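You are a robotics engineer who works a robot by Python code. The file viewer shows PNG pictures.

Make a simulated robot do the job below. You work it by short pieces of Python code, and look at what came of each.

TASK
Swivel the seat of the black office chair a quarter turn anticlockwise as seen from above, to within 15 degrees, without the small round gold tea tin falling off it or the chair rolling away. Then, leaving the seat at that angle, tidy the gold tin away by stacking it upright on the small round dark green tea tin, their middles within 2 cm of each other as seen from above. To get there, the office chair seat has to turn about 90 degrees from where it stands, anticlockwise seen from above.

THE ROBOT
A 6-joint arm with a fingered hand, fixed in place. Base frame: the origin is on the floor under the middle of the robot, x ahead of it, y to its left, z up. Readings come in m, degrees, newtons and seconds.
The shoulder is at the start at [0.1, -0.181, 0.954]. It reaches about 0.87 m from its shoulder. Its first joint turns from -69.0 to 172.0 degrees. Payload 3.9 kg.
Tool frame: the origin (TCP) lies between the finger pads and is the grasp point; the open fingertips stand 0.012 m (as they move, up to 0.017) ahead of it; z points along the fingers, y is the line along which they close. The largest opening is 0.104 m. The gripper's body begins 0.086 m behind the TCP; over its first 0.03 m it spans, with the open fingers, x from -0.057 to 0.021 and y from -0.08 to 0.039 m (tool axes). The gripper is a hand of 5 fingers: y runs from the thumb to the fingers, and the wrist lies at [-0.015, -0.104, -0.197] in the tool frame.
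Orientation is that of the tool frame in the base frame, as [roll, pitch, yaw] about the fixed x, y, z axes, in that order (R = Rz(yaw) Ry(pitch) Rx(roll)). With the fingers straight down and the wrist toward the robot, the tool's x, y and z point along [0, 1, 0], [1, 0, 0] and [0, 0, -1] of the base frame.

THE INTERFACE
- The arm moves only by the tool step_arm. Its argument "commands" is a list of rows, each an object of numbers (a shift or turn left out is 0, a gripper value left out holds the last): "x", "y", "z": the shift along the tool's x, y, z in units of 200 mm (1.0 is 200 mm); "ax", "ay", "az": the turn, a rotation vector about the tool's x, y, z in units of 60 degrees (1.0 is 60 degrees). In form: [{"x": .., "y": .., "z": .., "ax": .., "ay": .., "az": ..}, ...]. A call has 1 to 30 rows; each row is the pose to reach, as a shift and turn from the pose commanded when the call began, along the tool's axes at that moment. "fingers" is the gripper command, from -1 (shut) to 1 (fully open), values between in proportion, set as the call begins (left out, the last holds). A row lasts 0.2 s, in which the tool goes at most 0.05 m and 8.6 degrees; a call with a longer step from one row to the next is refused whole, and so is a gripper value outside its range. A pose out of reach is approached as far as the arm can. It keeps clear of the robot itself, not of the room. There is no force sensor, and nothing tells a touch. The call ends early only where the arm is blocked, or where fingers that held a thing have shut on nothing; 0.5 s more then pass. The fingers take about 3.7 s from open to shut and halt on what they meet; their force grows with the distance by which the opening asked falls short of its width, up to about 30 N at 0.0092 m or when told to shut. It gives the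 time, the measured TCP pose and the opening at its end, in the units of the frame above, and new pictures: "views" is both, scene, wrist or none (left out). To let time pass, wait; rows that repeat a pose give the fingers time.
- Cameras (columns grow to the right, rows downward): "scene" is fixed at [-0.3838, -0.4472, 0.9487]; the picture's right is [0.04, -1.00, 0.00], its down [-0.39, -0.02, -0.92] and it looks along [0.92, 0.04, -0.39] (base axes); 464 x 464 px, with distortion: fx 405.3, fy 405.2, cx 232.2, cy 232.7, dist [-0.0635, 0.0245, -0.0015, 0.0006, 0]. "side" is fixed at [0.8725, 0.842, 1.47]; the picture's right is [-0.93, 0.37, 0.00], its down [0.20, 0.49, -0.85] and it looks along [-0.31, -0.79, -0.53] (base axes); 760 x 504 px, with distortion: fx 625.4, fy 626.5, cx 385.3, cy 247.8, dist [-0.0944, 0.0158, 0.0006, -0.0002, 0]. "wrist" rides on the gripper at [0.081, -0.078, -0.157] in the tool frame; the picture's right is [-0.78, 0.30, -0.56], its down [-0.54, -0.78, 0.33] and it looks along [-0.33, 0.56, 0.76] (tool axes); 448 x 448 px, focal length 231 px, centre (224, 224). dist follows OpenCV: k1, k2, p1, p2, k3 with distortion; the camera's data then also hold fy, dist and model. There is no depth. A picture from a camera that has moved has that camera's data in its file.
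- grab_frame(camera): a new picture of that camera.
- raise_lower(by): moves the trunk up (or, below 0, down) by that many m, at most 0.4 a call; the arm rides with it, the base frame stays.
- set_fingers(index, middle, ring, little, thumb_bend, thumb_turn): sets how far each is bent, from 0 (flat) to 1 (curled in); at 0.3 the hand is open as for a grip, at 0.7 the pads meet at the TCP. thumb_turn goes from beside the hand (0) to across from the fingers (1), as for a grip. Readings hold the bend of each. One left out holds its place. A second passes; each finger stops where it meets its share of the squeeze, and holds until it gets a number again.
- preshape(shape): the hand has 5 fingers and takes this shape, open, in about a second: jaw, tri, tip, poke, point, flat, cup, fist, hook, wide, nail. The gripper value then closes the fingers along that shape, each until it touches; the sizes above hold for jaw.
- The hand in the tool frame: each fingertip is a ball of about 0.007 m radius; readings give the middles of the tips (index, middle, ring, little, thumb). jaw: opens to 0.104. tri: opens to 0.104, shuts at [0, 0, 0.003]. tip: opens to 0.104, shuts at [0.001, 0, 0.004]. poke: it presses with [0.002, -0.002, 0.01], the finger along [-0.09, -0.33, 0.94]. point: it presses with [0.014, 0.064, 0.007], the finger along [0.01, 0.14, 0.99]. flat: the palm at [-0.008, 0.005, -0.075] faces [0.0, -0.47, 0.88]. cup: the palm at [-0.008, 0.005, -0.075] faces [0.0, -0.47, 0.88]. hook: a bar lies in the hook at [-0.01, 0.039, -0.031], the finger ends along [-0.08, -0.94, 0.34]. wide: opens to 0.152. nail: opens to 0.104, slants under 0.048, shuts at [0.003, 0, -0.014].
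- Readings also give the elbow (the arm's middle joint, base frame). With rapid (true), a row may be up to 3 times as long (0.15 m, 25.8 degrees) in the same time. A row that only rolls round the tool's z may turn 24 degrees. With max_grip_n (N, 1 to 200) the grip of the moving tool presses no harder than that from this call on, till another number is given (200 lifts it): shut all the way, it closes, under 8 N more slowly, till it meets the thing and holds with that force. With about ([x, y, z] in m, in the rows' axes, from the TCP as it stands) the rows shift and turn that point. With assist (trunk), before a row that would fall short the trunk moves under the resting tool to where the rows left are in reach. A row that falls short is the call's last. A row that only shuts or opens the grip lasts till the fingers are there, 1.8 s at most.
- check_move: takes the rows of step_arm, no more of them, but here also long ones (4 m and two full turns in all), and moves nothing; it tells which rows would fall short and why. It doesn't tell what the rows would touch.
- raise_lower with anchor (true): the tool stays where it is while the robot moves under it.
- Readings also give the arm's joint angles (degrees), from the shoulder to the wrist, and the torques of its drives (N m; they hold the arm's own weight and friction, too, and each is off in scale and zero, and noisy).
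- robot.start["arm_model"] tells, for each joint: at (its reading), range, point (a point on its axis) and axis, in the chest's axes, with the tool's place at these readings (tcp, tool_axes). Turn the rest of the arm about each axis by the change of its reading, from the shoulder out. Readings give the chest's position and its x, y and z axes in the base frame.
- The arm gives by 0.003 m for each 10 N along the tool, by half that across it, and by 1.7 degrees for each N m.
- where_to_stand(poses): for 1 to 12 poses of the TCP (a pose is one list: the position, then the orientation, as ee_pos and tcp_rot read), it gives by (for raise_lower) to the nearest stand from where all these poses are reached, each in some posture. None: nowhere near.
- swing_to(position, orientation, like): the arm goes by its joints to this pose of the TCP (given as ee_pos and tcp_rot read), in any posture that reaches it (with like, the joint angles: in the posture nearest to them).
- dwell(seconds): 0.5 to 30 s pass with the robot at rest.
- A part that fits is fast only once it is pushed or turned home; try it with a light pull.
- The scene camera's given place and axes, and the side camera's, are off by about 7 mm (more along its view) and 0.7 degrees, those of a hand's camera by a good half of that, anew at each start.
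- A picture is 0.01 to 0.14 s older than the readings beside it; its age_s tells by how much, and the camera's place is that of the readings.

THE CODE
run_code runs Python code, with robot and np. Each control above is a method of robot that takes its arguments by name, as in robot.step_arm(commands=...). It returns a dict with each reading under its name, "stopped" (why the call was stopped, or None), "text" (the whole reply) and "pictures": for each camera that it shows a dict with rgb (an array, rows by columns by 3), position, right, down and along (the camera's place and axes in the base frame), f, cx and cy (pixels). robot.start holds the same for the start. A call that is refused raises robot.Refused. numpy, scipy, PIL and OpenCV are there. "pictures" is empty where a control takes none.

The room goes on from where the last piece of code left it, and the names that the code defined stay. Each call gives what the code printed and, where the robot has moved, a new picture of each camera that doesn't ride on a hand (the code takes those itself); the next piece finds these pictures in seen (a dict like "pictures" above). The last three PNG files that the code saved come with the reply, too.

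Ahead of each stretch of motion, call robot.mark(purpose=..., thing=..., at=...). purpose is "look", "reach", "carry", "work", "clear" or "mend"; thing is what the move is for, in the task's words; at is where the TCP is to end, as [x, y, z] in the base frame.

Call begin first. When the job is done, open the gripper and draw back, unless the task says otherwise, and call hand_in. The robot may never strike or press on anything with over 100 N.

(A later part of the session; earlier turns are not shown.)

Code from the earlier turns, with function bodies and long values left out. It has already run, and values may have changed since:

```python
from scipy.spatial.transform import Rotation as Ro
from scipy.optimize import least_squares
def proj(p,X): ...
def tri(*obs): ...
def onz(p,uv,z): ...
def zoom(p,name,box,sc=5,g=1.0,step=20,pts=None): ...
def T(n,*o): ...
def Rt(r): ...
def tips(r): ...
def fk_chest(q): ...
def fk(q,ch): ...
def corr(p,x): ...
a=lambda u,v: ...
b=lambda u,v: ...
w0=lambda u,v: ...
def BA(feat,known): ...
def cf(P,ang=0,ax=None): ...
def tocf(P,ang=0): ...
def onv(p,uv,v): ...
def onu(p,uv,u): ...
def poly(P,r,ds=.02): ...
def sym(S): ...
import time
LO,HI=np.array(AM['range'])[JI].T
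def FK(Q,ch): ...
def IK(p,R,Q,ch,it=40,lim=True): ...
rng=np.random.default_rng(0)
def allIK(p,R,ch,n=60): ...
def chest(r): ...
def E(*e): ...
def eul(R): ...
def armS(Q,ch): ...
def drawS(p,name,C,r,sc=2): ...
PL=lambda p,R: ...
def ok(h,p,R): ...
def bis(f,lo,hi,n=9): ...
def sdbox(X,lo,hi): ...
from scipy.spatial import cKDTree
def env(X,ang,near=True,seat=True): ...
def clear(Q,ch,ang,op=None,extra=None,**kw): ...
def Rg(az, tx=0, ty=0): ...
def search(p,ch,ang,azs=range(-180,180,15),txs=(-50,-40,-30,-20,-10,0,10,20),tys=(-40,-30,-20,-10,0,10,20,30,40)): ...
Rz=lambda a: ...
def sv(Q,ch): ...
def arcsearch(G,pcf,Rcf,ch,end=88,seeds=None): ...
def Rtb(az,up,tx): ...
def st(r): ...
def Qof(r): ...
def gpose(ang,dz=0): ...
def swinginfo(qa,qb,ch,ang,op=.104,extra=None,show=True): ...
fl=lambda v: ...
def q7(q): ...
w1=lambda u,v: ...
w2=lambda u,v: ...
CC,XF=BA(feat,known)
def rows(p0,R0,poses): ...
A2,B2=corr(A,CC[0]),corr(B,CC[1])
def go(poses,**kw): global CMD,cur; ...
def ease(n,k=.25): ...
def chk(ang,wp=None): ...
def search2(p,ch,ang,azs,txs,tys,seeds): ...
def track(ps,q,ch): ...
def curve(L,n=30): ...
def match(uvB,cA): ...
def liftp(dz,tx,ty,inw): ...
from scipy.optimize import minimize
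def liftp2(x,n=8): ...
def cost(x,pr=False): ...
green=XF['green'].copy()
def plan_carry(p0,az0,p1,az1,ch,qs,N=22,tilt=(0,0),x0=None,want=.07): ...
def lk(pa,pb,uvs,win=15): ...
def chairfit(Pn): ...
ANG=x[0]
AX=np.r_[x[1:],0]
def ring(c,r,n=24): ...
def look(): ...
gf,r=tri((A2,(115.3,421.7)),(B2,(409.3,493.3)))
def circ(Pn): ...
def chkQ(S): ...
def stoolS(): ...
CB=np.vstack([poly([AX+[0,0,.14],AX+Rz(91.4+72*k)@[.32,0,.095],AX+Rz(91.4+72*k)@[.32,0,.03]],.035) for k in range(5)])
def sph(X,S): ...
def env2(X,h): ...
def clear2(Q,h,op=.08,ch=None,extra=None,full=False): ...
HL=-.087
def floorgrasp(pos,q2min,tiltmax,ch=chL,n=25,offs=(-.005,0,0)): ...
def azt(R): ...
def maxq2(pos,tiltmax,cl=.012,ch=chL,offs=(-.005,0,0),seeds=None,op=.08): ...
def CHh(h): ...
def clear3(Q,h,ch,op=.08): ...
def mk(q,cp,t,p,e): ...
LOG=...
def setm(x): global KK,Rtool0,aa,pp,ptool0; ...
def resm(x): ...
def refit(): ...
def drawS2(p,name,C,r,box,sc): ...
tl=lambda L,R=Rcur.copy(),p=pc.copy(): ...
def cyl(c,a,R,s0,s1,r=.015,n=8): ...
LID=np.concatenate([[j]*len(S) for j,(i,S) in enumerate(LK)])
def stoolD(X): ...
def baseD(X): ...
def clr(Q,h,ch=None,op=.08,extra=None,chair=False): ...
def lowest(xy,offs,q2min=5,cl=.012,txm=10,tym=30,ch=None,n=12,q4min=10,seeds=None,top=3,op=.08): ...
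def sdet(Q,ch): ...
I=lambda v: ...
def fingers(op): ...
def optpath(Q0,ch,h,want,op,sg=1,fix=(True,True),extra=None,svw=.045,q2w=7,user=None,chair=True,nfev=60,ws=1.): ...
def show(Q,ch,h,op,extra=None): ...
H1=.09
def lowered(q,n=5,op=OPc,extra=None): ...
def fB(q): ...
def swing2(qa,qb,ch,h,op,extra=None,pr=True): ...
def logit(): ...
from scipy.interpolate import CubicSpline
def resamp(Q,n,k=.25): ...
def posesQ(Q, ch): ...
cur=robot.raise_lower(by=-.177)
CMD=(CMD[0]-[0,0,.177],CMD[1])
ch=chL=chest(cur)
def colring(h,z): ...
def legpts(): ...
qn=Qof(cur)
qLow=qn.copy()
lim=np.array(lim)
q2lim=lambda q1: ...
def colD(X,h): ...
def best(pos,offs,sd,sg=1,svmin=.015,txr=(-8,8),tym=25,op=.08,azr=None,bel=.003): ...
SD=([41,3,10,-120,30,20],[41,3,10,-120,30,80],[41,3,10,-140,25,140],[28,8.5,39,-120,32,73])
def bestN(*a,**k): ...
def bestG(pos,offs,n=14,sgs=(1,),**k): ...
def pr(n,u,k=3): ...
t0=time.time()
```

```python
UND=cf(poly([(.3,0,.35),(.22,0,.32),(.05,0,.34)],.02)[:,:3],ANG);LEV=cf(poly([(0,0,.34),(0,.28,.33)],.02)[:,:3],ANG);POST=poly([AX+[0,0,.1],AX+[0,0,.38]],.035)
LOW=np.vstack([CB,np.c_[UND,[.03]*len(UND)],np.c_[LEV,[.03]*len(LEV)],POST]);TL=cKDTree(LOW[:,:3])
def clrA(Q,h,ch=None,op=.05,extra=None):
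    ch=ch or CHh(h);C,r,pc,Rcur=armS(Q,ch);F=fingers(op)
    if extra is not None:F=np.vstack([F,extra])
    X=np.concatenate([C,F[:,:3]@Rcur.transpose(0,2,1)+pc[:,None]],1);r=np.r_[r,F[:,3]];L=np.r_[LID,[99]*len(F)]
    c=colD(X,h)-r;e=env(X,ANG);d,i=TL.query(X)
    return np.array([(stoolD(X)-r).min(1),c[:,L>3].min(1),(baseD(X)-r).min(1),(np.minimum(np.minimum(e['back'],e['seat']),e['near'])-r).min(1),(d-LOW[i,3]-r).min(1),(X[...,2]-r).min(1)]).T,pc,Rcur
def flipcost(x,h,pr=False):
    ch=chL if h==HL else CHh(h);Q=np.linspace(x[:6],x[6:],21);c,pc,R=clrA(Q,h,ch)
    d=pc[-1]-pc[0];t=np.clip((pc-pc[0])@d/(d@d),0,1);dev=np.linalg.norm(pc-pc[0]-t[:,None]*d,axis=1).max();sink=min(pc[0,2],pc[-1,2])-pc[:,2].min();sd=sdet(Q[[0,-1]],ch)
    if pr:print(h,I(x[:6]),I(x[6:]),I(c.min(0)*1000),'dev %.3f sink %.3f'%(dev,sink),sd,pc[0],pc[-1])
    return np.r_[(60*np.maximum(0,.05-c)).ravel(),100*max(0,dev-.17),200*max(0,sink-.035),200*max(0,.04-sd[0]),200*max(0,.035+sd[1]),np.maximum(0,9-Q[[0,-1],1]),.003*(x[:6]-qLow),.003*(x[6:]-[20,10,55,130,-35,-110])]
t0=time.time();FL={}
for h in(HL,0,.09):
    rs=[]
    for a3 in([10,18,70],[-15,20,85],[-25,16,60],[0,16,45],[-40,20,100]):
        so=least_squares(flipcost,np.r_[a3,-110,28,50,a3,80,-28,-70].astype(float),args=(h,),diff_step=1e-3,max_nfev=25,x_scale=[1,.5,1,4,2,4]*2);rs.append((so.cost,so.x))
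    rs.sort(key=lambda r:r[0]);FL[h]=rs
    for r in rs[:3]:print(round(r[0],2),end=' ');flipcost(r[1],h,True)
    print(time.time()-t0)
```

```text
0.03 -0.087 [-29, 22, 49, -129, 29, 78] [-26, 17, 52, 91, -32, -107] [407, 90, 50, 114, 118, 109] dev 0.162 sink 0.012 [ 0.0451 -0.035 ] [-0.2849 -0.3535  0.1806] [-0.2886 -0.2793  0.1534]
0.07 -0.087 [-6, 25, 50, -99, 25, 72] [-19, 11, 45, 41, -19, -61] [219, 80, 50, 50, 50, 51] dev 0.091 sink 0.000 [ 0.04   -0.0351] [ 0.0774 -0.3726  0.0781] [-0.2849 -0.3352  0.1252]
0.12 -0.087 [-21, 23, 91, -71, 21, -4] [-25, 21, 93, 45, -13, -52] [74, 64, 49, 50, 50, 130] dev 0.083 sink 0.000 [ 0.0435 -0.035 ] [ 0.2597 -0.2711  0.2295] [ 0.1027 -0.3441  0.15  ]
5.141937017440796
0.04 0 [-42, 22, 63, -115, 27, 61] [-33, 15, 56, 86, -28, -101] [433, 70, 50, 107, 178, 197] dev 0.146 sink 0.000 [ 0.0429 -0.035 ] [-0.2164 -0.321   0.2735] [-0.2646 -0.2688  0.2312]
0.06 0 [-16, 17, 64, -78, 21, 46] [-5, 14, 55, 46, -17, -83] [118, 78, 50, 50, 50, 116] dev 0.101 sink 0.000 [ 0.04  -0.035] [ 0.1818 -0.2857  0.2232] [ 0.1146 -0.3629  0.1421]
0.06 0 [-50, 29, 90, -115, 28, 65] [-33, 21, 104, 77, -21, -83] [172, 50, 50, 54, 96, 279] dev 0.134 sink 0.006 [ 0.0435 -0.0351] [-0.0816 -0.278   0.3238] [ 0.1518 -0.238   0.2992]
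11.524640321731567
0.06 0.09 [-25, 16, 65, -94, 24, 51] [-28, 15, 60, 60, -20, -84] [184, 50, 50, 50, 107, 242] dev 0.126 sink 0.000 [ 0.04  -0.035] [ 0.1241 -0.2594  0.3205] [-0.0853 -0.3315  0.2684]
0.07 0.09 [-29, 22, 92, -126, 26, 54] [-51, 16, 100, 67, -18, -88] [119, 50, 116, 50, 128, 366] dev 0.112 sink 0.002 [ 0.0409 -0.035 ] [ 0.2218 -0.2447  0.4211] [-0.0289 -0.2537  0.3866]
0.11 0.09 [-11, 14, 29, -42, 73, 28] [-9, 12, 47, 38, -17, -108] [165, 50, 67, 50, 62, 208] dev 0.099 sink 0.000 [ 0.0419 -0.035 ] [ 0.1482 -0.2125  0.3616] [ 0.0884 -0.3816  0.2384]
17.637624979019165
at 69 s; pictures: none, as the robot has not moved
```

```python
qG=np.array([45,3,4,160,-22,-133.]);C,r_,pc,Rr=armS(qG,chL);b_=baseD(C[0])-r_;c_=colD(C[0],HL)-r_
for j in range(3,11):
    m=LID==j;i=np.argmin(b_[m]);print(j,C[0][m][i],'r',np.hypot(*C[0][m][i][:2]).round(3),'base',b_[m].min().round(3),'col',c_[m].min().round(3),'stool',(stoolD(C[0][m])-r_[m]).min().round(3))
print(robot.check_move(commands=rows(*CMD,[(pc[0],Rr[0])]))['text'].split('\n')[0])
p0,R0=[v[0] for v in FK(qn,chL)[:2]]
def probe(nm,fn,lo,hi):
    def f(m):
        ps=fn(m);return robot.check_move(commands=rows(p0,R0,ps))['text'].startswith('every')
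    m=bis(f,lo,hi,7)
    if m is None:print(nm,'none',robot.check_move(commands=rows(p0,R0,fn(lo)))['text'][:120]);return
    Q=track(fn(m),qn,chL)[-1];C,r_,pc,Rr=armS(Q,chL);F=fingers(.052);X=np.vstack([C[0],F[:,:3]@Rr[0].T+pc[0]]);r=np.r_[r_,F[:,3]];L=np.r_[LID,[99]*len(F)]
    b_=baseD(X)-r;c_=np.where(L>3,colD(X,HL)-r,9);i=np.argmin(b_);k=np.argmin(c_)
    print(nm,round(m,3),I(Q),'base',L[i],X[i],b_[i].round(3),'col',L[k],X[k],c_[k].round(3),robot.check_move(commands=rows(p0,R0,fn(m+(hi-lo)/50)))['text'].split('(')[1][:60])
rad=-np.r_[p0[:2],0]/np.linalg.norm(p0[:2])
for dz in(-.04,0,.05):probe(('radial',dz),lambda m:[(p0+[0,0,dz*t],R0) for t in np.linspace(0,1,6)[1:]]+[(p0+[0,0,dz]+rad*m*t,R0) for t in np.linspace(0,1,16)[1:]],0,.09)
for dz in(-.07,-.04,0):
    def fn(m):
        a_=[(p0+[0,0,dz*t],R0) for t in np.linspace(0,1,8)[1:]];q=track(a_,qn,chL)[-1];S=np.linspace(q,q+[0,0,0,0,0,m],16)[1:]
        return a_+list(zip(*FK(S,chL)[:2]))
    probe(('cam',dz),fn,0,70)
```

```text
3 [ 0.2517 -0.2057  0.4258] r 0.325 base 0.137 col 0.025 stool 0.119
4 [ 0.2971 -0.2103  0.285 ] r 0.364 base 0.098 col 0.05 stool 0.065
5 [ 0.308  -0.212   0.2518] r 0.374 base 0.081 col 0.076 stool 0.041
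6 [ 0.2752 -0.1418  0.1993] r 0.31 base 0.021 col 0.027 stool 0.023
7 [ 0.3146 -0.1531  0.1953] r 0.35 base 0.034 col 0.061 stool 0.05
8 [ 0.3392 -0.1225  0.1941] r 0.361 base 0.067 col 0.081 stool 0.099
9 [ 0.3685 -0.1375  0.1426] r 0.393 base 0.09 col 0.144 stool 0.048
10 [ 0.3604 -0.1606  0.1336] r 0.395 base 0.092 col 0.148 stool 0.034
would fall short: row 1 (row 1: the arm would meet the robot's body; short by 0.095 m and 62.0 degrees; no clear posture reaches the last pose from here; with assist the robot looks for a place from which the rows are in reach)
('radial', -0.04) 0.034 [11, 10, 60, -133, 40, 66] base 8 [ 0.1734 -0.1952  0.2528] 0.001 col 8 [ 0.1734 -0.1952  0.2528] 0.022 row 20: the arm would meet the robot's body; short by 0.004 
('radial', 0) 0.034 [6, 12, 74, -138, 46, 75] base 9 [ 0.2781 -0.1351  0.1816] 0.007 col 8 [ 0.1734 -0.1952  0.2928] 0.022 row 20: the arm would meet the robot's body; short by 0.004 
('radial', 0.05) 0.034 [1, 15, 88, -140, 53, 83] base 99 [ 0.2816 -0.1169  0.1787] 0.013 col 8 [ 0.1734 -0.1952  0.3428] 0.022 row 20: the arm would meet the robot's body; short by 0.004 
('cam', -0.07) 69.453 [21, 10, 43, -126, 36, 124] base 99 [ 0.2602 -0.1677  0.0681] 0.017 col 8 [ 0.2744 -0.1336  0.2621] 0.019 base frame): [[0.313, -0.138, 0.041], [0.315, -0.154, 0.036]
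('cam', -0.04) 69.453 [16, 11, 57, -132, 42, 134] base 99 [ 0.2602 -0.1677  0.0981] 0.017 col 8 [ 0.2744 -0.1336  0.2921] 0.017 base frame): [[0.313, -0.138, 0.071], [0.315, -0.154, 0.066]
('cam', 0) 69.453 [10, 14, 71, -136, 48, 143] base 99 [ 0.2602 -0.1677  0.1381] 0.017 col 8 [ 0.2744 -0.1336  0.3321] 0.016 base frame): [[0.313, -0.138, 0.111], [0.316, -0.154, 0.106]
at 69 s; pictures: scene, side
```

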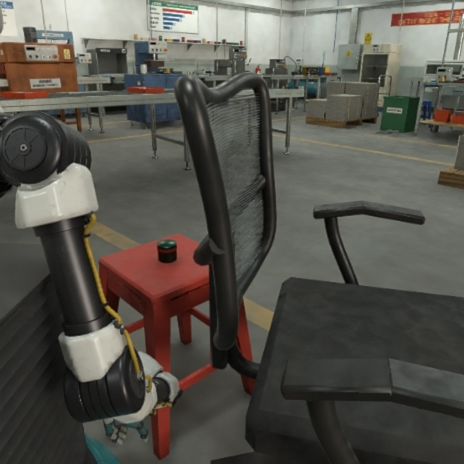

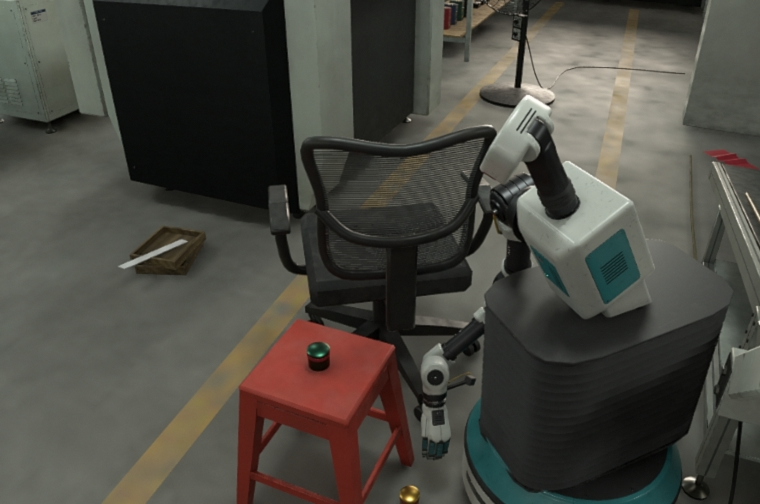

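```python
for q4 in(6,20,45):
    print('q4',q4,' q5=',list(range(-160,161,20)))
    for q6 in(50,35,20,8,-8,-20,-35,-50):
        print('%4d'%q6,I(sdet(np.array([[35,8,q4,q5,q6,0] for q5 in range(-160,161,20)],float),chL)*1000))
import inspect
def best(pos,offs,sd,sg=1,svmin=.015,txr=(-8,8),tym=25,op=.08,bel=.003,q4min=4,q5max=160):
    ch=chL;offs=np.array(offs);cache={}
    def ev(x):
        key=x.tobytes()
        if key not in cache:
            Q=np.vstack([x,x+np.eye(7)*1e-3]);c,p,R=clr(Q[:,:6],HL,ch,op);g=(p+R@offs-pos)*100;s0,s1,sy=np.sin(np.radians([*txr,tym]))
            V=np.c_[-Q[:,6]/10,g,c[:,:3]*100-Q[:,6:]/10,100*(c[:,3]-bel),Q[:,1]-q2lim(Q[:,0]),20*(s1+R[:,2,1]),20*(-s0-R[:,2,1]),20*(sy-R[:,2,0]),20*(sy+R[:,2,0]),100*(sg*sdet(Q[:,:6],ch)-svmin)]
            cache[key]=(V[0],((V[1:]-V[0])/1e-3).T)
        return cache[key]
    sc=np.array([3,3,5,30,10,30.,10])
    so=minimize(lambda y:ev(y*sc)[0][0],np.r_[sd,0]/sc,jac=lambda y:ev(y*sc)[1][0]*sc,method='SLSQP',bounds=np.array([(-60,160),(-5,40),(q4min,140),(-q5max,q5max),(-110,110),(-166,166),(-60,60)])/sc[:,None],
      constraints=[dict(type='eq',fun=lambda y:ev(y*sc)[0][1:4],jac=lambda y:ev(y*sc)[1][1:4]*sc),dict(type='ineq',fun=lambda y:ev(y*sc)[0][4:],jac=lambda y:ev(y*sc)[1][4:]*sc)],options=dict(maxiter=60))
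    x=so.x*sc;v=ev(x)[0]
    if np.abs(v[1:4]).max()<.1 and v[4:].min()>-.1: return np.r_[x[6],x[:6],azt(FK(x[:6],ch)[1][0]),clr(x[:6],HL,ch,op)[0][0]*1000,sv(x[:6],ch)*1000]
for z in(.028,.033,.045,.06,.075):
    for q4m in(6,9):print(z,q4m,I(best(np.r_[gf[:2],z],(-.006,0,.002),qG,q4min=q4m,q5max=157,txr=(-5,5) if z<.04 else(-10,20),svmin=.012)),'| bent',I(best(np.r_[gf[:2],z],(-.006,0,.002),[33,8,35,150,-35,-125],sg=-1,q4min=q4m,q5max=157,txr=(-20,20),tym=40,svmin=.012)))
```

```text
q4 6  q5= [-160, -140, -120, -100, -80, -60, -40, -20, 0, 20, 40, 60, 80, 100, 120, 140, 160]
  50 [-2, 5, 9, 12, 12, 10, 5, -1, -9, -17, -23, -26, -28, -27, -25, -22, -16]
  35 [-2, 4, 8, 11, 11, 10, 6, -1, -10, -18, -23, -25, -25, -25, -24, -21, -17]
  20 [-3, 3, 6, 8, 8, 8, 5, -1, -10, -17, -19, -19, -18, -18, -17, -17, -15]
   8 [-3, 0, 2, 3, 4, 4, 4, 1, -10, -12, -10, -9, -8, -8, -7, -7, -8]
  -8 [-1, -4, -4, -4, -3, -2, 0, 3, 10, 8, 7, 7, 8, 8, 9, 10, 12]
 -20 [0, -5, -7, -7, -7, -5, -3, 2, 10, 15, 16, 17, 17, 18, 18, 19, 17]
 -35 [1, -5, -8, -10, -9, -7, -4, 2, 9, 16, 20, 22, 24, 24, 24, 21, 16]
 -50 [1, -5, -9, -11, -10, -8, -4, 2, 8, 15, 20, 24, 26, 26, 25, 21, 16]
q4 20  q5= [-160, -140, -120, -100, -80, -60, -40, -20, 0, 20, 40, 60, 80, 100, 120, 140, 160]
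  50 [26, 31, 34, 36, 36, 34, 30, 24, 16, 8, 2, -2, -3, -2, 1, 6, 12]
  35 [26, 29, 30, 32, 33, 33, 32, 26, 17, 8, 1, -3, -3, -2, 2, 7, 13]
  20 [21, 20, 20, 21, 23, 26, 28, 28, 18, 6, -1, -3, -3, -1, 3, 7, 14]
   8 [8, 6, 6, 8, 11, 13, 16, 20, 13, 0, -4, -4, -2, 1, 4, 7, 12]
  -8 [-18, -15, -12, -10, -8, -6, -6, -8, -17, -12, -7, -3, 0, 2, 4, 4, -1]
 -20 [-25, -25, -23, -21, -19, -18, -18, -20, -20, -13, -7, -2, 1, 3, 3, 1, -6]
 -35 [-24, -28, -29, -29, -28, -27, -26, -23, -19, -12, -6, -1, 2, 3, 2, -1, -8]
 -50 [-23, -28, -31, -32, -32, -30, -28, -23, -17, -11, -5, 0, 2, 3, 2, -2, -8]
q4 45  q5= [-160, -140, -120, -100, -80, -60, -40, -20, 0, 20, 40, 60, 80, 100, 120, 140, 160]
  50 [75, 70, 68, 67, 68, 68, 67, 61, 52, 43, 36, 33, 33, 37, 44, 54, 66]
  35 [61, 54, 51, 52, 55, 60, 65, 66, 53, 40, 30, 27, 27, 31, 39, 49, 62]
  20 [35, 30, 29, 30, 34, 40, 46, 52, 42, 27, 18, 15, 17, 21, 27, 35, 44]
   8 [12, 8, 9, 11, 15, 20, 23, 24, 18, 9, 4, 3, 6, 10, 15, 19, 22]
  -8 [-23, -22, -19, -15, -11, -8, -8, -12, -18, -21, -19, -15, -10, -6, -3, -4, -10]
 -20 [-49, -43, -38, -33, -30, -28, -30, -36, -44, -43, -35, -27, -21, -17, -16, -20, -30]
 -35 [-61, -59, -55, -52, -49, -50, -53, -61, -73, -60, -47, -38, -31, -27, -27, -32, -42]
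 -50 [-60, -63, -64, -63, -63, -63, -66, -69, -69, -61, -51, -42, -36, -33, -34, -38, -45]
0.028 6 [22, 45, 2, 6, 157, -22, -153, 0, -3, 8, 22, 27, 22, 5, 18] | bent None
0.028 9 [19, 43, 3, 9, 157, -20, -135, -14, 1, 18, 19, 29, 22, 3, 13] | bent None
0.033 6 [20, 44, 3, 6, 157, -23, -125, -21, 3, 24, 20, 28, 20, 9, 18] | bent None
0.033 9 [19, 43, 4, 9, 155, -22, -122, -21, 3, 25, 19, 29, 19, 5, 14] | bent None
0.045 6 [19, 44, 5, 6, 149, -32, -127, -10, -5, 25, 19, 36, 19, 13, 21] | bent [-28, 40, 4, 29, 87, -37, -114, 43, -9, 7, -28, 38, 25, 2, 12]
0.045 9 [19, 42, 5, 9, 147, -32, -126, -9, -5, 25, 19, 37, 19, 11, 16] | bent [-28, 40, 4, 29, 87, -37, -114, 43, -9, 7, -28, 38, 25, 2, 12]
0.06 6 [1, 46, 7, 6, 131, -41, -122, 6, -10, 25, 1, 36, 41, 19, 24] | bent [-18, 37, 6, 30, 105, -40, -113, 27, -14, 16, -18, 30, 28, 15, 12]
0.06 9 [-6, 45, 7, 9, 124, -41, -119, 9, -10, 25, -6, 38, 44, 20, 20] | bent [-18, 37, 6, 30, 105, -40, -113, 27, -14, 16, -18, 30, 28, 15, 12]
0.075 6 [-32, 51, 8, 6, 104, -48, -113, 26, -10, 25, -32, 57, 69, 24, 27] | bent [12, 34, 8, 29, 126, -41, -111, 4, -15, 30, 12, 26, 37, 20, 12]
0.075 9 [-34, 51, 8, 10, 95, -49, -107, 32, -9, 25, -34, 68, 80, 22, 20] | bent [12, 34, 8, 29, 126, -41, -111, 4, -15, 30, 12, 26, 37, 20, 12]
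at 69 s; pictures: none, as the robot has not moved
```

```python
OFF=np.array([-.006,0,.002]);OPG=.085
vG=best(np.r_[gf[:2],.028],OFF,[45,2,6,157,-22,-153],q4min=6.5,q5max=156,txr=(-3,3),tym=14,svmin=.012,bel=.005,op=OPG);print(I(vG));qG=vG[1:7]
def tinD(Q,op=OPG):
    pc,R=FK(Q,chL)[:2];F=fingers(op);X=F[:,:3]@R.transpose(0,2,1)+pc[:,None]
    a_=np.hypot(X[...,0]-gf[0],X[...,1]-gf[1])-.0275;b_=X[...,2]-.045
    return (np.hypot(np.maximum(a_,0),np.maximum(b_,0))+np.minimum(np.maximum(a_,b_),0)-F[:,3]).min(1)
def c2(x,pr=False):
    qa,qb=x[:6],x[6:];Q=np.vstack([np.linspace(qa,qb,13),np.linspace(qb,qG,4)[1:]]);c,pc,R=clr(Q,HL,chL,OPG);sd=sdet(Q,chL);td=tinD(Q)
    if pr:print(np.c_[Q,pc*1000,[azt(r) for r in R],c*1000,td*1000,sd*1000,10*(Q[:,1]-q2lim(Q[:,0]))].round(0).astype(int))
    return np.r_[(100*np.maximum(0,.024-c[:,:3])).ravel(),200*np.maximum(0,.005-c[:,3]),150*np.maximum(0,.012-td),300*max(0,.028+sd[0]),300*np.maximum(0,.017-sd[12:]),2*np.maximum(0,q2lim(Q[:,0])+.6-Q[:,1]),.5*np.maximum(0,Q[:,3]-156),.5*np.maximum(0,6.5-Q[:,2]),.5*np.maximum(0,-163-Q[:,5]),20*(pc[12,2]-.05)]
rs=[]
for qa in([24,9,48,148,-35,-125],[20,9,48,100,-40,-120],[15,10,50,70,-45,-130],[15,10,45,150,-30,-110],[22,10,42,40,-35,-90]):
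    so=least_squares(c2,np.r_[qa,44,5,7,149,-32,-127].astype(float),diff_step=1e-3,max_nfev=60,x_scale=[1,.5,1,4,2,4]*2);rs.append((so.cost,so.x))
rs.sort(key=lambda r:r[0]);print([(round(c_,2),I(x)) for c_,x in rs]);X2=rs[0][1];c2(X2,True);RS2=rs
```

```text
[21, 44, 2, 6, 156, -22, -153, 1, -3, 8, 21, 27, 22, 5, 18]
[(np.float64(0.75), [23, 10, 46, 103, -64, 9, 42, 7, 6, 136, -46, -115]), (np.float64(0.81), [28, 10, 39, 110, -57, -73, 43, 6, 6, 140, -42, -123]), (np.float64(0.86), [7, 10, 88, 79, -53, -56, 41, 8, 9, 130, -51, -103]), (np.float64(0.87), [29, 13, 44, 81, -73, -109, 40, 9, 10, 128, -53, -101]), (np.float64(2.03), [25, 11, 48, 98, -58, -75, 43, 6, 6, 147, -36, -130])]
[[  23   10   46  103  -64    9  328  -76  170    8 -123   72   24   51   24   27   71  -38   20]
 [  24   10   43  106  -62   -2  335  -74  165    3 -129   80   27   57   26   27   60  -33   17]
 [  26   10   39  108  -61  -12  342  -73  159   -2 -136   86   33   64   27   26   50  -28   15]
 [  27    9   36  111  -59  -22  349  -73  152   -5   38   88   40   73   24   25   41  -23   12]
 [  29    9   33  114  -58  -32  355  -73  144   -8   31   83   44   71   27   24   34  -18   10]
 [  31    9   30  117  -56  -43  362  -73  136  -10   25   78   41   70   31   24   29  -13    8]
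 [  32    9   26  120  -55  -53  368  -74  128  -11   19   73   39   69   31   23   25   -8    6]
 [  34    8   23  122  -53  -63  375  -76  119  -12   13   67   36   68   30   22   22   -3    8]
 [  36    8   20  125  -52  -74  380  -79  109  -12    8   62   31   57   29   22   19    1   12]
 [  37    8   16  128  -50  -84  385  -83  100  -11    3   56   27   45   28   21   17    7   19]
 [  39    8   13  131  -49  -94  390  -87   91  -10   -2   50   25   36   28   20   15   12   30]
 [  41    7   10  134  -48 -104  394  -92   83   -7   -5   43   23   29   26   20   14   17   47]
 [  42    7    6  136  -46 -115  396  -98   75   -4   -8   36   23   23   23   19   12   22   76]
 [  43    6    6  143  -38 -127  410 -103   57   -3   -9   26   21   30   19   15   13   21   61]
 [  44    4    6  149  -30 -140  416 -107   43   -2   -7   16   17   32   19   10   11   20   46]
 [  44    2    6  156  -22 -153  415 -107   31    1   -3    8   21   27   22    5   12   18   31]]
at 69 s; pictures: none, as the robot has not moved
```

```python
def optchain(Q0,per,fix=(True,True),nfev=60,ws=1.,lin=()):
    N=len(Q0);M=np.eye(N);keep=list(range(N))
    for a_,b_ in lin:
        for i in range(a_+1,b_):t=(i-a_)/(b_-a_);M[i]=0;M[i,a_]=1-t;M[i,b_]=t;keep.remove(i)
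    fx=[0]*fix[0]+[N-1]*fix[1];fr=[i for i in keep if i not in fx];base=M[:,fx]@Q0[fx];Mf=M[:,fr];MK=np.kron(Mf,np.eye(6))
    Wj=np.array([1.5,1.5,1,.3,.6,.25])*ws;D1=np.diff(np.eye(N),axis=0)*.03;D2=np.diff(np.eye(N),2,axis=0)*.08
    for a_,b_ in lin:
        for i in(a_,b_):
            if 0<i<N-1:D2[i-1]*=.05
    DD=np.kron(np.vstack([D1,D2]),np.diag(Wj));idx=np.arange(N)
    full=lambda x:base+Mf@x.reshape(-1,6)
    def f(x):Q=full(x);return np.r_[per(Q,idx).ravel(),DD@Q.ravel()]
    def jac(x):
        Q=full(x);r=per(np.vstack([Q]+[Q+np.eye(6)[j]*2e-2 for j in range(6)]),np.tile(idx,7)).reshape(7,N,-1);d=(r[1:]-r[0])/2e-2;m=r.shape[2];J=np.zeros((N*m,N*6))
        for i in range(N):J[i*m:(i+1)*m,i*6:i*6+6]=d[:,i].T
        return np.vstack([J,DD])@MK
    so=least_squares(f,Q0[fr].ravel(),jac=jac,max_nfev=nfev,x_scale=np.tile([1,.5,1,4,2,4],len(fr)));return full(so.x),so.cost
def showA(Q,h=HL,ch=None,op=.05,extra=None):
    ch=ch or chL;c,p,R=clrA(Q,h,ch,op,extra);print(np.c_[np.arange(len(Q)),Q,p*1000,c*1000,sdet(Q,ch)*1000].round(0).astype(int))
def chain1(f1,f2,qa,qb,nf=50):
    Q0=np.vstack([np.linspace(qLow,f1,8),np.linspace(f1,f2,13)[1:],np.linspace(f2,qa,15)[1:],np.linspace(qa,qb,9)[1:],np.linspace(qb,qG,4)[1:]])
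    N=len(Q0);sg=np.zeros(N);sg[:8]=1;sg[19:34]=-1;sg[41:]=1;sw=np.full(N,.04);sw[19:34]=.034;sw[41:]=.017
    want=np.full(N,.035);want[6:21]=.05;want[32:]=.025
    def per(Q,i):
        c,p,R=clrA(Q,HL,chL,.07);c[:,5]+=.02
        return np.c_[80*np.maximum(0,want[i,None]-c),200*np.maximum(0,sw[i]-sg[i]*sdet(Q,chL))*(sg[i]!=0),1.5*np.maximum(0,np.maximum(q2lim(Q[:,0])+1,2.4)-Q[:,1]),150*np.maximum(0,.012-tinD(Q)),.5*np.maximum(0,4.5-np.minimum(Q-LO,HI-Q).min(1))]
    return optchain(Q0,per,lin=[(7,19),(33,41)],nfev=nf)
t0=time.time();R1=[]
for k,j in((2,2),(2,3)):
    x=FL[HL][k][1];R1.append(chain1(x[:6],x[6:],RS2[j][1][:6],RS2[j][1][6:]));print(R1[-1][1],time.time()-t0)
R1.sort(key=lambda r:r[1]);showA(R1[0][0],op=.07)
```

```text
1.2381534088744617 2.0684289932250977
1.1570657519018142 3.663388252258301
[[   0   10   14   71 -136   48   74  308 -194  116   46   42   40   56   59   91   81]
 [   1    6   15   74 -127   44   64  307 -195  129   50   55   36   63   68  106   73]
 [   2    2   16   76 -118   41   53  306 -199  144   51   53   36   73   81  123   65]
 [   3   -2   18   79 -109   37   44  304 -205  162   54   48   35   81   91  141   60]
 [   4   -6   19   82 -101   34   35  298 -212  179   62   47   37   88  101  159   56]
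 [   5  -10   20   85  -92   32   26  291 -220  198   71   48   43   88  108  177   54]
 [   6  -14   21   88  -83   30   18  283 -229  215   74   50   50   92  112  196   54]
 [   7  -18   22   90  -74   28   11  272 -239  232   79   51   56  102  116  213   55]
 [   8  -19   22   90  -64   25    6  280 -258  237   61   69   78   95  106  219   53]
 [   9  -20   22   91  -55   21    1  283 -280  239   50   88   80   86   98  222   52]
 [  10  -20   22   91  -46   18   -4  281 -303  238   54  105   81   79   88  221   50]
 [  11  -21   22   91  -37   14   -9  274 -325  234   70  118   82   68   75  217   47]
 [  12  -22   22   91  -27   11  -14  261 -345  227   87  117   81   60   65  209   41]
 [  13  -22   22   92  -18    8  -19  244 -362  218  108  116   80   58   61  199   31]
 [  14  -23   22   92   -9    4  -24  222 -374  207  130  117   78   56   64  187   17]
 [  15  -24   22   92    1    1  -29  198 -382  195  151  118   74   51   52  174    1]
 [  16  -25   22   92   10   -3  -34  171 -384  183  172  119   70   51   49  161  -14]
 [  17  -25   22   93   19   -6  -39  143 -380  172  190  122   65   55   52  149  -26]
 [  18  -26   21   93   29   -9  -44  116 -370  162  207  116   60   53   63  139  -33]
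 [  19  -27   21   93   38  -13  -49   89 -355  155  223  108   50   55   82  131  -37]
 [  20  -22   21   90   41  -17  -54   97 -356  137  211  112   50   50   67  112  -43]
 [  21  -18   20   86   45  -22  -60   99 -348  119  202  112   40   55   55   93  -48]
 [  22  -14   20   83   49  -26  -65  105 -339  103  189  112   36   64   46   78  -53]
 [  23  -10   19   79   52  -30  -69  117 -330   91  172  113   35   74   38   65  -56]
 [  24   -6   19   76   55  -34  -74  133 -320   80  150  113   34   86   34   56  -59]
 [  25   -1   18   73   59  -37  -79  156 -306   73  122  112   34   95   34   50  -62]
 [  26    3   18   70   62  -41  -82  177 -293   67   98  111   35   77   35   45  -63]
 [  27    7   17   66   64  -44  -85  193 -282   63   78  111   35   63   37   41  -64]
 [  28   11   17   62   66  -48  -87  210 -267   61   57  109   35   54   42   40  -63]
 [  29   14   16   59   68  -51  -90  226 -252   61   41  107   35   52   47   40  -61]
 [  30   17   16   55   69  -54  -93  235 -244   60   35  109   35   48   45   39  -58]
 [  31   20   15   51   69  -57  -96  239 -240   58   33  112   33   45   44   38  -53]
 [  32   24   14   48   75  -62  -96  260 -191   72   25   91   26   50   50   55  -46]
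 [  33   28   12   45   83  -66 -100  290 -149   91   25   77   27   58   54   71  -40]
 [  34   29   12   40   88  -64 -100  302 -134   92   25   64   25   63   59   70  -32]
 [  35   31   11   36   94  -62 -100  314 -121   93   26   54   25   69   65   70  -24]
 [  36   33   11   32   99  -61 -100  327 -111   93   25   45   27   75   71   71  -17]
 [  37   34   10   28  105  -59 -101  340 -102   94   25   38   32   82   77   72  -10]
 [  38   36   10   23  111  -57 -101  353  -95   95   25   32   37   87   83   74   -3]
 [  39   38    9   19  116  -56 -101  365  -91   95   25   27   40   91   89   75    4]
 [  40   40    9   15  122  -54 -102  377  -88   94   25   24   42   96   94   72   10]
 [  41   41    8   10  127  -52 -102  387  -87   93   25   27   37   97  100   69   17]
 [  42   42    7    8  138  -43 -120  405 -101   68   23   25   24  104  114   49   19]
 [  43   43    5    7  149  -33 -138  415 -122   46   21   40   21  108  124   28   19]
 [  44   44    2    6  156  -22 -153  415 -107   31   21   27   22  124  151   17   18]]
at 69 s; pictures: none, as the robot has not moved
```

```python
ch1=LOG[-2][1]  # chest at h=.09
TING=np.array([[-.006,0,.008,.035]])
def raised(q,n=5,op=.06,extra=TING):
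    p,R=FK(q,chL)[:2];Q=np.atleast_2d(q);out=[]
    for h in np.linspace(HL,H1,n):
        c_=CHh(h);c_=(c_[0]+[-.0025,0,.001],c_[1])
        Q,e=IK(p+[0,0,h-HL],R,Q,c_,20);out.append(np.c_[Q,clrA(Q,h,c_,op,extra)[0][:,:4],sdet(Q,c_),e])
    return np.stack(out,1),p
def fU(q):
    o,p=raised(q);o=o[0]
    return np.r_[(60*np.maximum(0,[.04,.04,.04,.05]-o[:,6:10])).ravel(),80*np.maximum(0,.04+o[:,10]),100*o[:,11],.6*np.maximum(0,9-o[:,1]),.006*(q-[28,12,45,83,-66,-100])]
so=least_squares(fU,[15,12,80,75,-60,-110],diff_step=1e-3,max_nfev=60);qU=so.x;o,p=raised(qU);print(so.cost,p,azt(FK(qU,chL)[1][0]));print(np.c_[o[0,:,:6],o[0,:,6:]*1000].round(0).astype(int))
def chain2(qU,qa,qb,op=OPG,extra=None):
    Q0=np.vstack([np.linspace(qU,qa,9),np.linspace(qa,qb,9)[1:],np.linspace(qb,qG,6)[1:]])
    N=len(Q0);sg=np.zeros(N);sg[:9]=-1;sg[16:]=1;sw=np.full(N,.036);sw[16:]=.018
    want=np.r_[np.linspace(.04,.032,9),np.linspace(.032,.024,N-9)]
    def per(Q,i):
        c,p,R=clrA(Q,HL,chL,op,extra)
        return np.c_[80*np.maximum(0,want[i,None]-c[:,:5]),200*np.maximum(0,sw[i]-sg[i]*sdet(Q,chL))*(sg[i]!=0),1.5*np.maximum(0,np.maximum(q2lim(Q[:,0])+1.2,2.4)-Q[:,1]),200*np.maximum(0,.013-tinD(Q)),.5*np.maximum(0,5-np.minimum(Q-LO,HI-Q).min(1))]
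    return optchain(Q0,per,lin=[(8,16)],nfev=80)
Q2,c_=chain2(qU,R1[0][0][33],R1[0][0][41]);print(c_);showA(Q2,op=OPG)
qU1=o[0,-1,:6]
RgG=FK(qG,chL)[1][0];qP=track([(np.r_[green[:2],.585],Rz(15)@RgG)],[30,8,80,24,-60,-28],ch1)[0]
QU=optpath(np.linspace(qU1,qP,18),ch1,H1,[.05,.045,.04,.018,.055,.04],.06,sg=-1,extra=TING);show(QU,ch1,H1,.06,TING)
```

```text
0.03247674684785543 [[ 0.3315 -0.0784  0.2224]] [ 54.4017 -38.0558  20.8086]
[[  12   14   80  101  -70 -100   40   46   40   59  -81    0]
 [  12   13   71  101  -72 -102   44   51   63   56  -74    0]
 [  13   12   63  100  -73 -105   46   59   85   54  -65    0]
 [  14   11   55  100  -74 -108   50   68  108   52  -53    0]
 [  16   11   46  100  -75 -111   65   76  131   50  -40    0]]
1.041410422088978
[[   0   12   14   79  101  -70 -100  331  -78  222   40   46   37   59   59  180  -81]
 [   1   14   14   75  100  -69 -102  332  -90  200   39   50   39   56   54  160  -77]
 [   2   15   14   71   97  -68 -103  327 -100  178   38   54   38   54   52  140  -72]
 [   3   17   13   66   94  -68 -104  321 -110  157   37   59   37   54   50  122  -68]
 [   4   19   13   62   92  -67 -105  315 -119  140   35   63   36   55   51  107  -63]
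 [   5   21   13   58   89  -67 -106  308 -127  123   34   68   34   56   53   93  -58]
 [   6   23   12   54   87  -67 -107  303 -133  110   33   70   33   58   56   81  -52]
 [   7   25   12   49   86  -67 -109  297 -140   99   32   74   32   59   57   71  -46]
 [   8   27   12   45   88  -67 -113  302 -137   96   31   73   36   60   57   67  -40]
 [   9   29   12   41   93  -65 -111  311 -126   96   31   58   31   65   61   67  -32]
 [  10   31   11   36   98  -63 -110  321 -116   97   30   47   29   70   66   68  -24]
 [  11   32   11   32  102  -62 -108  332 -107   97   29   39   28   76   72   69  -17]
 [  12   34   10   28  107  -60 -106  342 -100   98   28   33   29   82   77   71  -10]
 [  13   36   10   23  112  -59 -104  352  -94   98   27   29   32   86   82   73   -3]
 [  14   38    9   19  116  -57 -102  363  -89   98   27   26   37   90   88   76    4]
 [  15   40    9   14  121  -56 -101  372  -86   99   27   26   42   95   93   77   11]
 [  16   41    8   10  126  -54  -99  381  -84   98   27   29   37   96   98   72   18]
 [  17   42    7    9  134  -47 -110  398  -92   79   25   26   28  102  110   60   18]
 [  18   42    6    8  139  -40 -122  407 -105   63   22   28   23  105  116   43   18]
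 [  19   43    5    7  147  -33 -133  414 -118   48   20   40   21  109  124   29   19]
 [  20   43    4    7  154  -26 -143  415 -116   36   20   30   19  117  136   20   18]
 [  21   44    2    6  156  -22 -153  415 -107   31   21   27   22  124  151   16   18]]
[[  16   11   46  100  -75 -111  331  -78  399   54  -38   21   65   76  131   37   50  199  -40]
 [  15   10   49  101  -78  -94  331  -64  429   42  -36   40   60   83  142   36   55  192  -45]
 [  15   10   52  102  -80  -77  332  -55  459   33  -30   56   56   91  165   36   59  188  -50]
 [  15   10   55  103  -83  -62  336  -50  487   28  -22   68   52   92  194   36   61  184  -55]
 [  15   11   58  104  -84  -47  343  -48  512   26  -14   78   50   95  220   37   61  180  -59]
 [  15   11   61  103  -84  -34  357  -49  534   26   -6   84   49  100  242   38   64  173  -64]
 [  17   11   64  102  -84  -22  376  -50  553   26    0   88   52  107  261   39   68  159  -67]
 [  18   11   66  100  -83  -13  399  -52  567   26    6   90   65  114  276   39   69  144  -70]
 [  20   11   68   97  -81   -6  423  -55  578   24    9   89   70  120  289   39   71  131  -73]
 [  21   11   71   92  -79   -1  447  -58  586   22   12   86   73  126  314   40   72  117  -76]
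 [  23   11   73   87  -77    2  472  -64  592   20   12   81   79  132  339   40   72  102  -78]
 [  25   11   75   81  -74    3  497  -74  595   17   11   74   87  137  363   39   73   89  -81]
 [  26   11   77   75  -72    2  522  -87  597   14    8   66   93  142  387   39   74   82  -84]
 [  28   11   79   67  -70    0  545 -105  598   12    4   57   96  146  410   39   76   83  -88]
 [  29   11   80   59  -68   -3  566 -128  598   12    0   47   95  150  433   39   78   83  -92]
 [  30   11   81   51  -67   -8  583 -159  596   12   -3   35   93  153  450   39   80   66  -97]
 [  30   11   82   41  -66  -12  595 -198  592   14   -4   22   89  156  452   40   81   40 -104]
 [  31   11   82   30  -65  -18  599 -248  585   16   -3    8   83  158  453   41   80   23 -112]]
at 69 s; pictures: none, as the robot has not moved
```

```python
def chain3(f1,f2,qe,nf=80):
    Q0=np.vstack([np.linspace(qLow,f1,10),np.linspace(f1,f2,15)[1:],np.linspace(f2,qe,21)[1:]])
    N=len(Q0);sg=np.zeros(N);sg[:10]=1;sg[23:]=-1
    want=np.full(N,.05);want[:6]=.04;want[8:26]=.055;want[-5:]=.04
    def per(Q,i):
        c,p,R=clrA(Q,HL,chL,.055)
        return np.c_[80*np.maximum(0,want[i,None]-c),200*np.maximum(0,.045-sg[i]*sdet(Q,chL))*(sg[i]!=0),1.5*np.maximum(0,10-Q[:,1]),.5*np.maximum(0,8-np.minimum(Q-LO,HI-Q).min(1)),20*np.maximum(0,.17-p[:,2])*(i>5)]
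    return optchain(Q0,per,lin=[(9,23)],nfev=nf)
R3=[]
for f1,f2 in(([-18,22,95,-74,28,11],[-20,21,100,45,-18,-52]),([-20,20,105,-90,25,20],[-15,20,105,70,-20,-70]),([-20,20,110,-110,25,40],[-15,18,110,100,-25,-90]),([-15,20,95,-40,25,0],[-15,20,95,0,-20,-20])):
    R3.append(chain3(np.array(f1,float),np.array(f2,float),Q2[2]));print(R3[-1][1],I(R3[-1][0][9]),I(R3[-1][0][23]))
R3.sort(key=lambda r:r[1]);Q3=R3[0][0];showA(Q3,op=.055);flipcost(np.r_[Q3[9],Q3[23]],HL,True);
```

```text
0.4410299386652149 [-15, 20, 77, -37, 31, -10] [-12, 12, 101, 8, -33, -44]
0.596618314389791 [-32, 21, 110, -41, 16, -20] [-21, 18, 110, 39, -19, -55]
0.9392267367650855 [-30, 24, 107, -42, 21, 29] [-27, 17, 118, 13, -12, -38]
0.4467353708814109 [-14, 21, 75, -52, 29, 13] [-15, 12, 99, -7, -17, -35]
[[   0   10   14   71 -136   48   74  308 -194  116   46   42   40   56   59   93   81]
 [   1    7   15   72 -122   47   66  304 -188  131   53   53   41   60   66  112   76]
 [   2    4   17   72 -109   46   58  301 -189  146   57   56   40   65   71  131   73]
 [   3    1   18   73  -97   45   49  296 -195  159   58   54   40   61   69  146   73]
 [   4   -2   19   73  -86   44   40  290 -205  170   57   57   43   53   65  155   74]
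 [   5   -5   20   74  -76   42   30  284 -218  179   54   63   47   58   71  162   75]
 [   6   -8   20   74  -66   40   20  280 -236  186   50   71   56   72   84  169   76]
 [   7  -11   20   75  -56   37    9  278 -258  192   50   83   62   85   84  176   77]
 [   8  -13   20   76  -46   34   -1  275 -283  196   55   97   63   77   72  181   78]
 [   9  -15   20   77  -37   31  -10  267 -309  198   71  111   65   65   62  184   79]
 [  10  -14   20   79  -33   26  -13  276 -320  199   66  122   64   70   61  185   73]
 [  11  -14   19   80  -30   22  -15  283 -330  200   63  119   64   73   61  185   64]
 [  12  -14   18   82  -27   17  -17  287 -339  200   64  112   64   67   61  184   54]
 [  13  -14   18   84  -24   13  -20  290 -347  199   66  105   64   62   61  182   43]
 [  14  -14   17   86  -21    8  -22  291 -354  199   69   99   63   59   59  180   31]
 [  15  -14   17   87  -18    3  -25  290 -359  197   71   93   63   56   56  178   18]
 [  16  -13   16   89  -14   -1  -27  287 -361  196   73   87   62   55   55  175    4]
 [  17  -13   15   91  -11   -6  -29  284 -362  194   75   82   61   55   55  172  -10]
 [  18  -13   15   93   -8  -10  -32  279 -361  191   76   77   60   57   56  169  -25]
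 [  19  -13   14   94   -5  -15  -34  274 -358  189   77   73   59   59   55  166  -40]
 [  20  -13   14   96   -2  -20  -37  269 -352  187   76   68   58   62   55  163  -54]
 [  21  -13   13   98    1  -24  -39  262 -344  185   75   64   57   64   56  161  -68]
 [  22  -12   12   99    5  -29  -42  256 -335  184   72   60   56   67   58  159  -79]
 [  23  -12   12  101    8  -33  -44  250 -323  183   69   56   63   71   62  158  -89]
 [  24  -12   12  102   12  -36  -48  247 -315  180   65   58   66   72   63  155  -93]
 [  25  -11   13  102   17  -39  -52  244 -307  177   61   58   68   71   63  152  -95]
 [  26  -11   13  102   21  -41  -57  242 -299  174   58   59   70   68   65  150  -95]
 [  27  -10   13  103   25  -43  -61  241 -291  173   56   60   67   65   66  149  -95]
 [  28  -10   14  103   30  -45  -66  242 -282  171   54   62   60   62   68  149  -94]
 [  29   -9   15  103   35  -46  -71  247 -269  170   51   64   53   58   73  150  -92]
 [  30   -7   15  103   43  -47  -76  258 -247  171   49   67   49   55   69  154  -88]
 [  31   -5   15  102   55  -48  -81  282 -206  180   49   63   49   54   66  167  -82]
 [  32   -3   15  101   63  -49  -85  295 -183  185   51   56   50   54   64  168  -79]
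 [  33   -1   15   99   68  -51  -88  303 -169  184   52   55   51   52   62  166  -78]
 [  34    0   15   96   73  -52  -92  308 -160  182   52   55   51   51   59  162  -78]
 [  35    2   15   94   76  -54  -95  311 -153  180   51   57   51   53   59  158  -78]
 [  36    4   15   91   80  -56  -98  314 -145  178   52   57   50   53   59  155  -79]
 [  37    5   15   88   83  -57 -101  316 -138  177   51   57   50   55   58  153  -79]
 [  38    7   15   86   86  -59 -103  318 -130  176   50   56   50   56   58  151  -79]
 [  39    9   14   83   88  -61 -103  320 -123  176   49   55   47   56   57  149  -79]
 [  40   10   14   80   91  -63 -103  321 -117  176   47   54   45   57   57  148  -78]
 [  41   12   14   77   93  -65 -103  323 -111  176   44   54   43   55   55  148  -77]
 [  42   14   14   74   95  -66 -103  325 -106  177   41   54   41   55   53  148  -75]
 [  43   15   14   71   97  -68 -103  327 -100  178   38   54   41   54   52  148  -72]]
-0.087 [-15, 20, 77, -37, 31, -10] [-12, 12, 101, 8, -33, -44] [64, 56, 56, 55, 54, 159] dev 0.054 sink 0.000 [ 0.0793 -0.089 ] [ 0.2675 -0.3086  0.198 ] [ 0.2501 -0.323   0.1832]
at 69 s; pictures: none, as the robot has not moved
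```

```python
def resampU(Q,ch,step=.03,ang=6.5,k=.2,jstep=9):
    cs=CubicSpline(np.linspace(0,1,len(Q)),Q);t=np.linspace(0,1,300);S=cs(t);p,R=FK(S,ch)[:2]
    d=np.max([np.linalg.norm(np.diff(p,axis=0),axis=1)/step,np.degrees(Ro.from_matrix(R[1:]@R[:-1].transpose(0,2,1)).magnitude())/ang,np.abs(np.diff(S,axis=0)).max(1)/jstep],0)
    L=np.r_[0,np.cumsum(d)];n=min(30,max(3,int(np.ceil(L[-1]/(1-k)))));return cs(np.interp(ease(n,k)*L[-1],L,t))
def runQ(Q,h,minc,op=.055,extra=None,step=.03,ang=6.5,jstep=9,**kw):
    ch=chest(cur);Q=Q+np.linspace(1,0,len(Q))[:,None]**2*(Qof(cur)-Q[0])
    c=clrA(CubicSpline(np.linspace(0,1,len(Q)),Q)(np.linspace(0,1,120)),h,ch,op,extra)[0].min(0)
    S=resampU(Q,ch,step,ang,jstep=jstep);ps=posesQ(S,ch);cm=robot.check_move(commands=rows(*CMD,ps))['text'].split('\n')[0];print(len(S),c,cm)
    if not cm.startswith('every') or c[:5].min()<minc:print('NOT RUN');return False
    robot.mark(purpose='mend',thing='small round gold tea tin',at=fl(ps[-1][0]))
    go(ps,**kw);logit();print('joint err',(Qof(cur)-Q[-1]).round(1));return not cur['stopped'] and np.abs(Qof(cur)-Q[-1]).max()<6
def swingQ(q):
    global cur,CMD
    p,R=posesQ(np.array([q]),chest(cur))[0];robot.mark(purpose='mend',thing='small round gold tea tin',at=fl(p))
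    cur=robot.swing_to(position=fl(p),orientation=fl(eul(R)),like=q7(q));st(cur);CMD=(p,R);logit();print('joint err',(Qof(cur)-q).round(1),np.array(cur['ee_pos'])-p)
def view():
    W=robot.grab_frame(camera='wrist')['pictures']['wrist'];b_=robot.grab_frame(camera='side')['pictures']['side'];a_=robot.grab_frame(camera='scene')['pictures']['scene']
    Wc=corr(W,CC[2]);ov=np.vstack([ring(gf,.027,12),legpts()]);ov=ov[(ov-Wc['position'])@Wc['along']>.02]
    zoom(Wc,'c.png',(0,0,448,448),2.4,.6,20,ov if len(ov) else None);zoom(corr(b_,CC[1]),'b.png',(350,290,540,504),5,.6,20);zoom(corr(a_,CC[0]),'a.png',(40,280,260,464),5,.6,20);return W,a_,b_
if runQ(Q3[:10],HL,.035):
    swingQ(Q3[23]);refit();view()
```

```text
14 [0.0461 0.0422 0.0374 0.0534 0.0592 0.0935] every row is in reach
{'stopped': None, 't': 72.2, 'ee_pos': [0.2649, -0.3067, 0.1983], 'tcp_rot': [174.5, 35.5, 149.4], 'opening': 0.0525, 'joint angles': [-14.6, 20.1, 0.0, 76.8, -36.9, 31.1, -9.9], 'joint torques': [-5.48, 5.08, 0.74, 5.77, 0.18, 0.68, 0.09], 'elbow': [-0.0582, -0.2956, 0.6007], 'trunk travel left (down, up)': [0.0, 0.457], 'chest position': [0.1086, -0.0023, 0.8591]} tilt 30.9
err [-0.0003  0.0015  0.001 ] [0.3  0.03 0.2 ] | []
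joint err [ 0.  -0.1 -0.1 -0.4  0.3  0.3]
{'stopped': None, 't': 74.6, 'ee_pos': [0.2483, -0.3242, 0.1827], 'tcp_rot': [-159.4, 18.3, 135.4], 'opening': 0.0525, 'joint angles': [-12.1, 11.7, 0.0, 100.9, 6.8, -33.4, -43.2], 'joint torques': [-3.16, 2.36, 0.99, 6.83, -0.6, 0.58, -0.03], 'elbow': [-0.0582, -0.2485, 0.5839], 'trunk travel left (down, up)': [0.0, 0.457], 'chest position': [0.1087, -0.0021, 0.8591]} tilt 30.9
joint err [ 0.1 -0.2 -0.3 -1.  -0.1  0.7] [-0.0003 -0.     -0.0002]
pos err mm [0.9 1.3 1.9 0.8 0.8 1.  1.2 1.5 1.4 1.7 1.  1.  1.2 1.5 1.2 0.4]
at 75 s; pictures: scene, side, c.png, b.png, a.png
```

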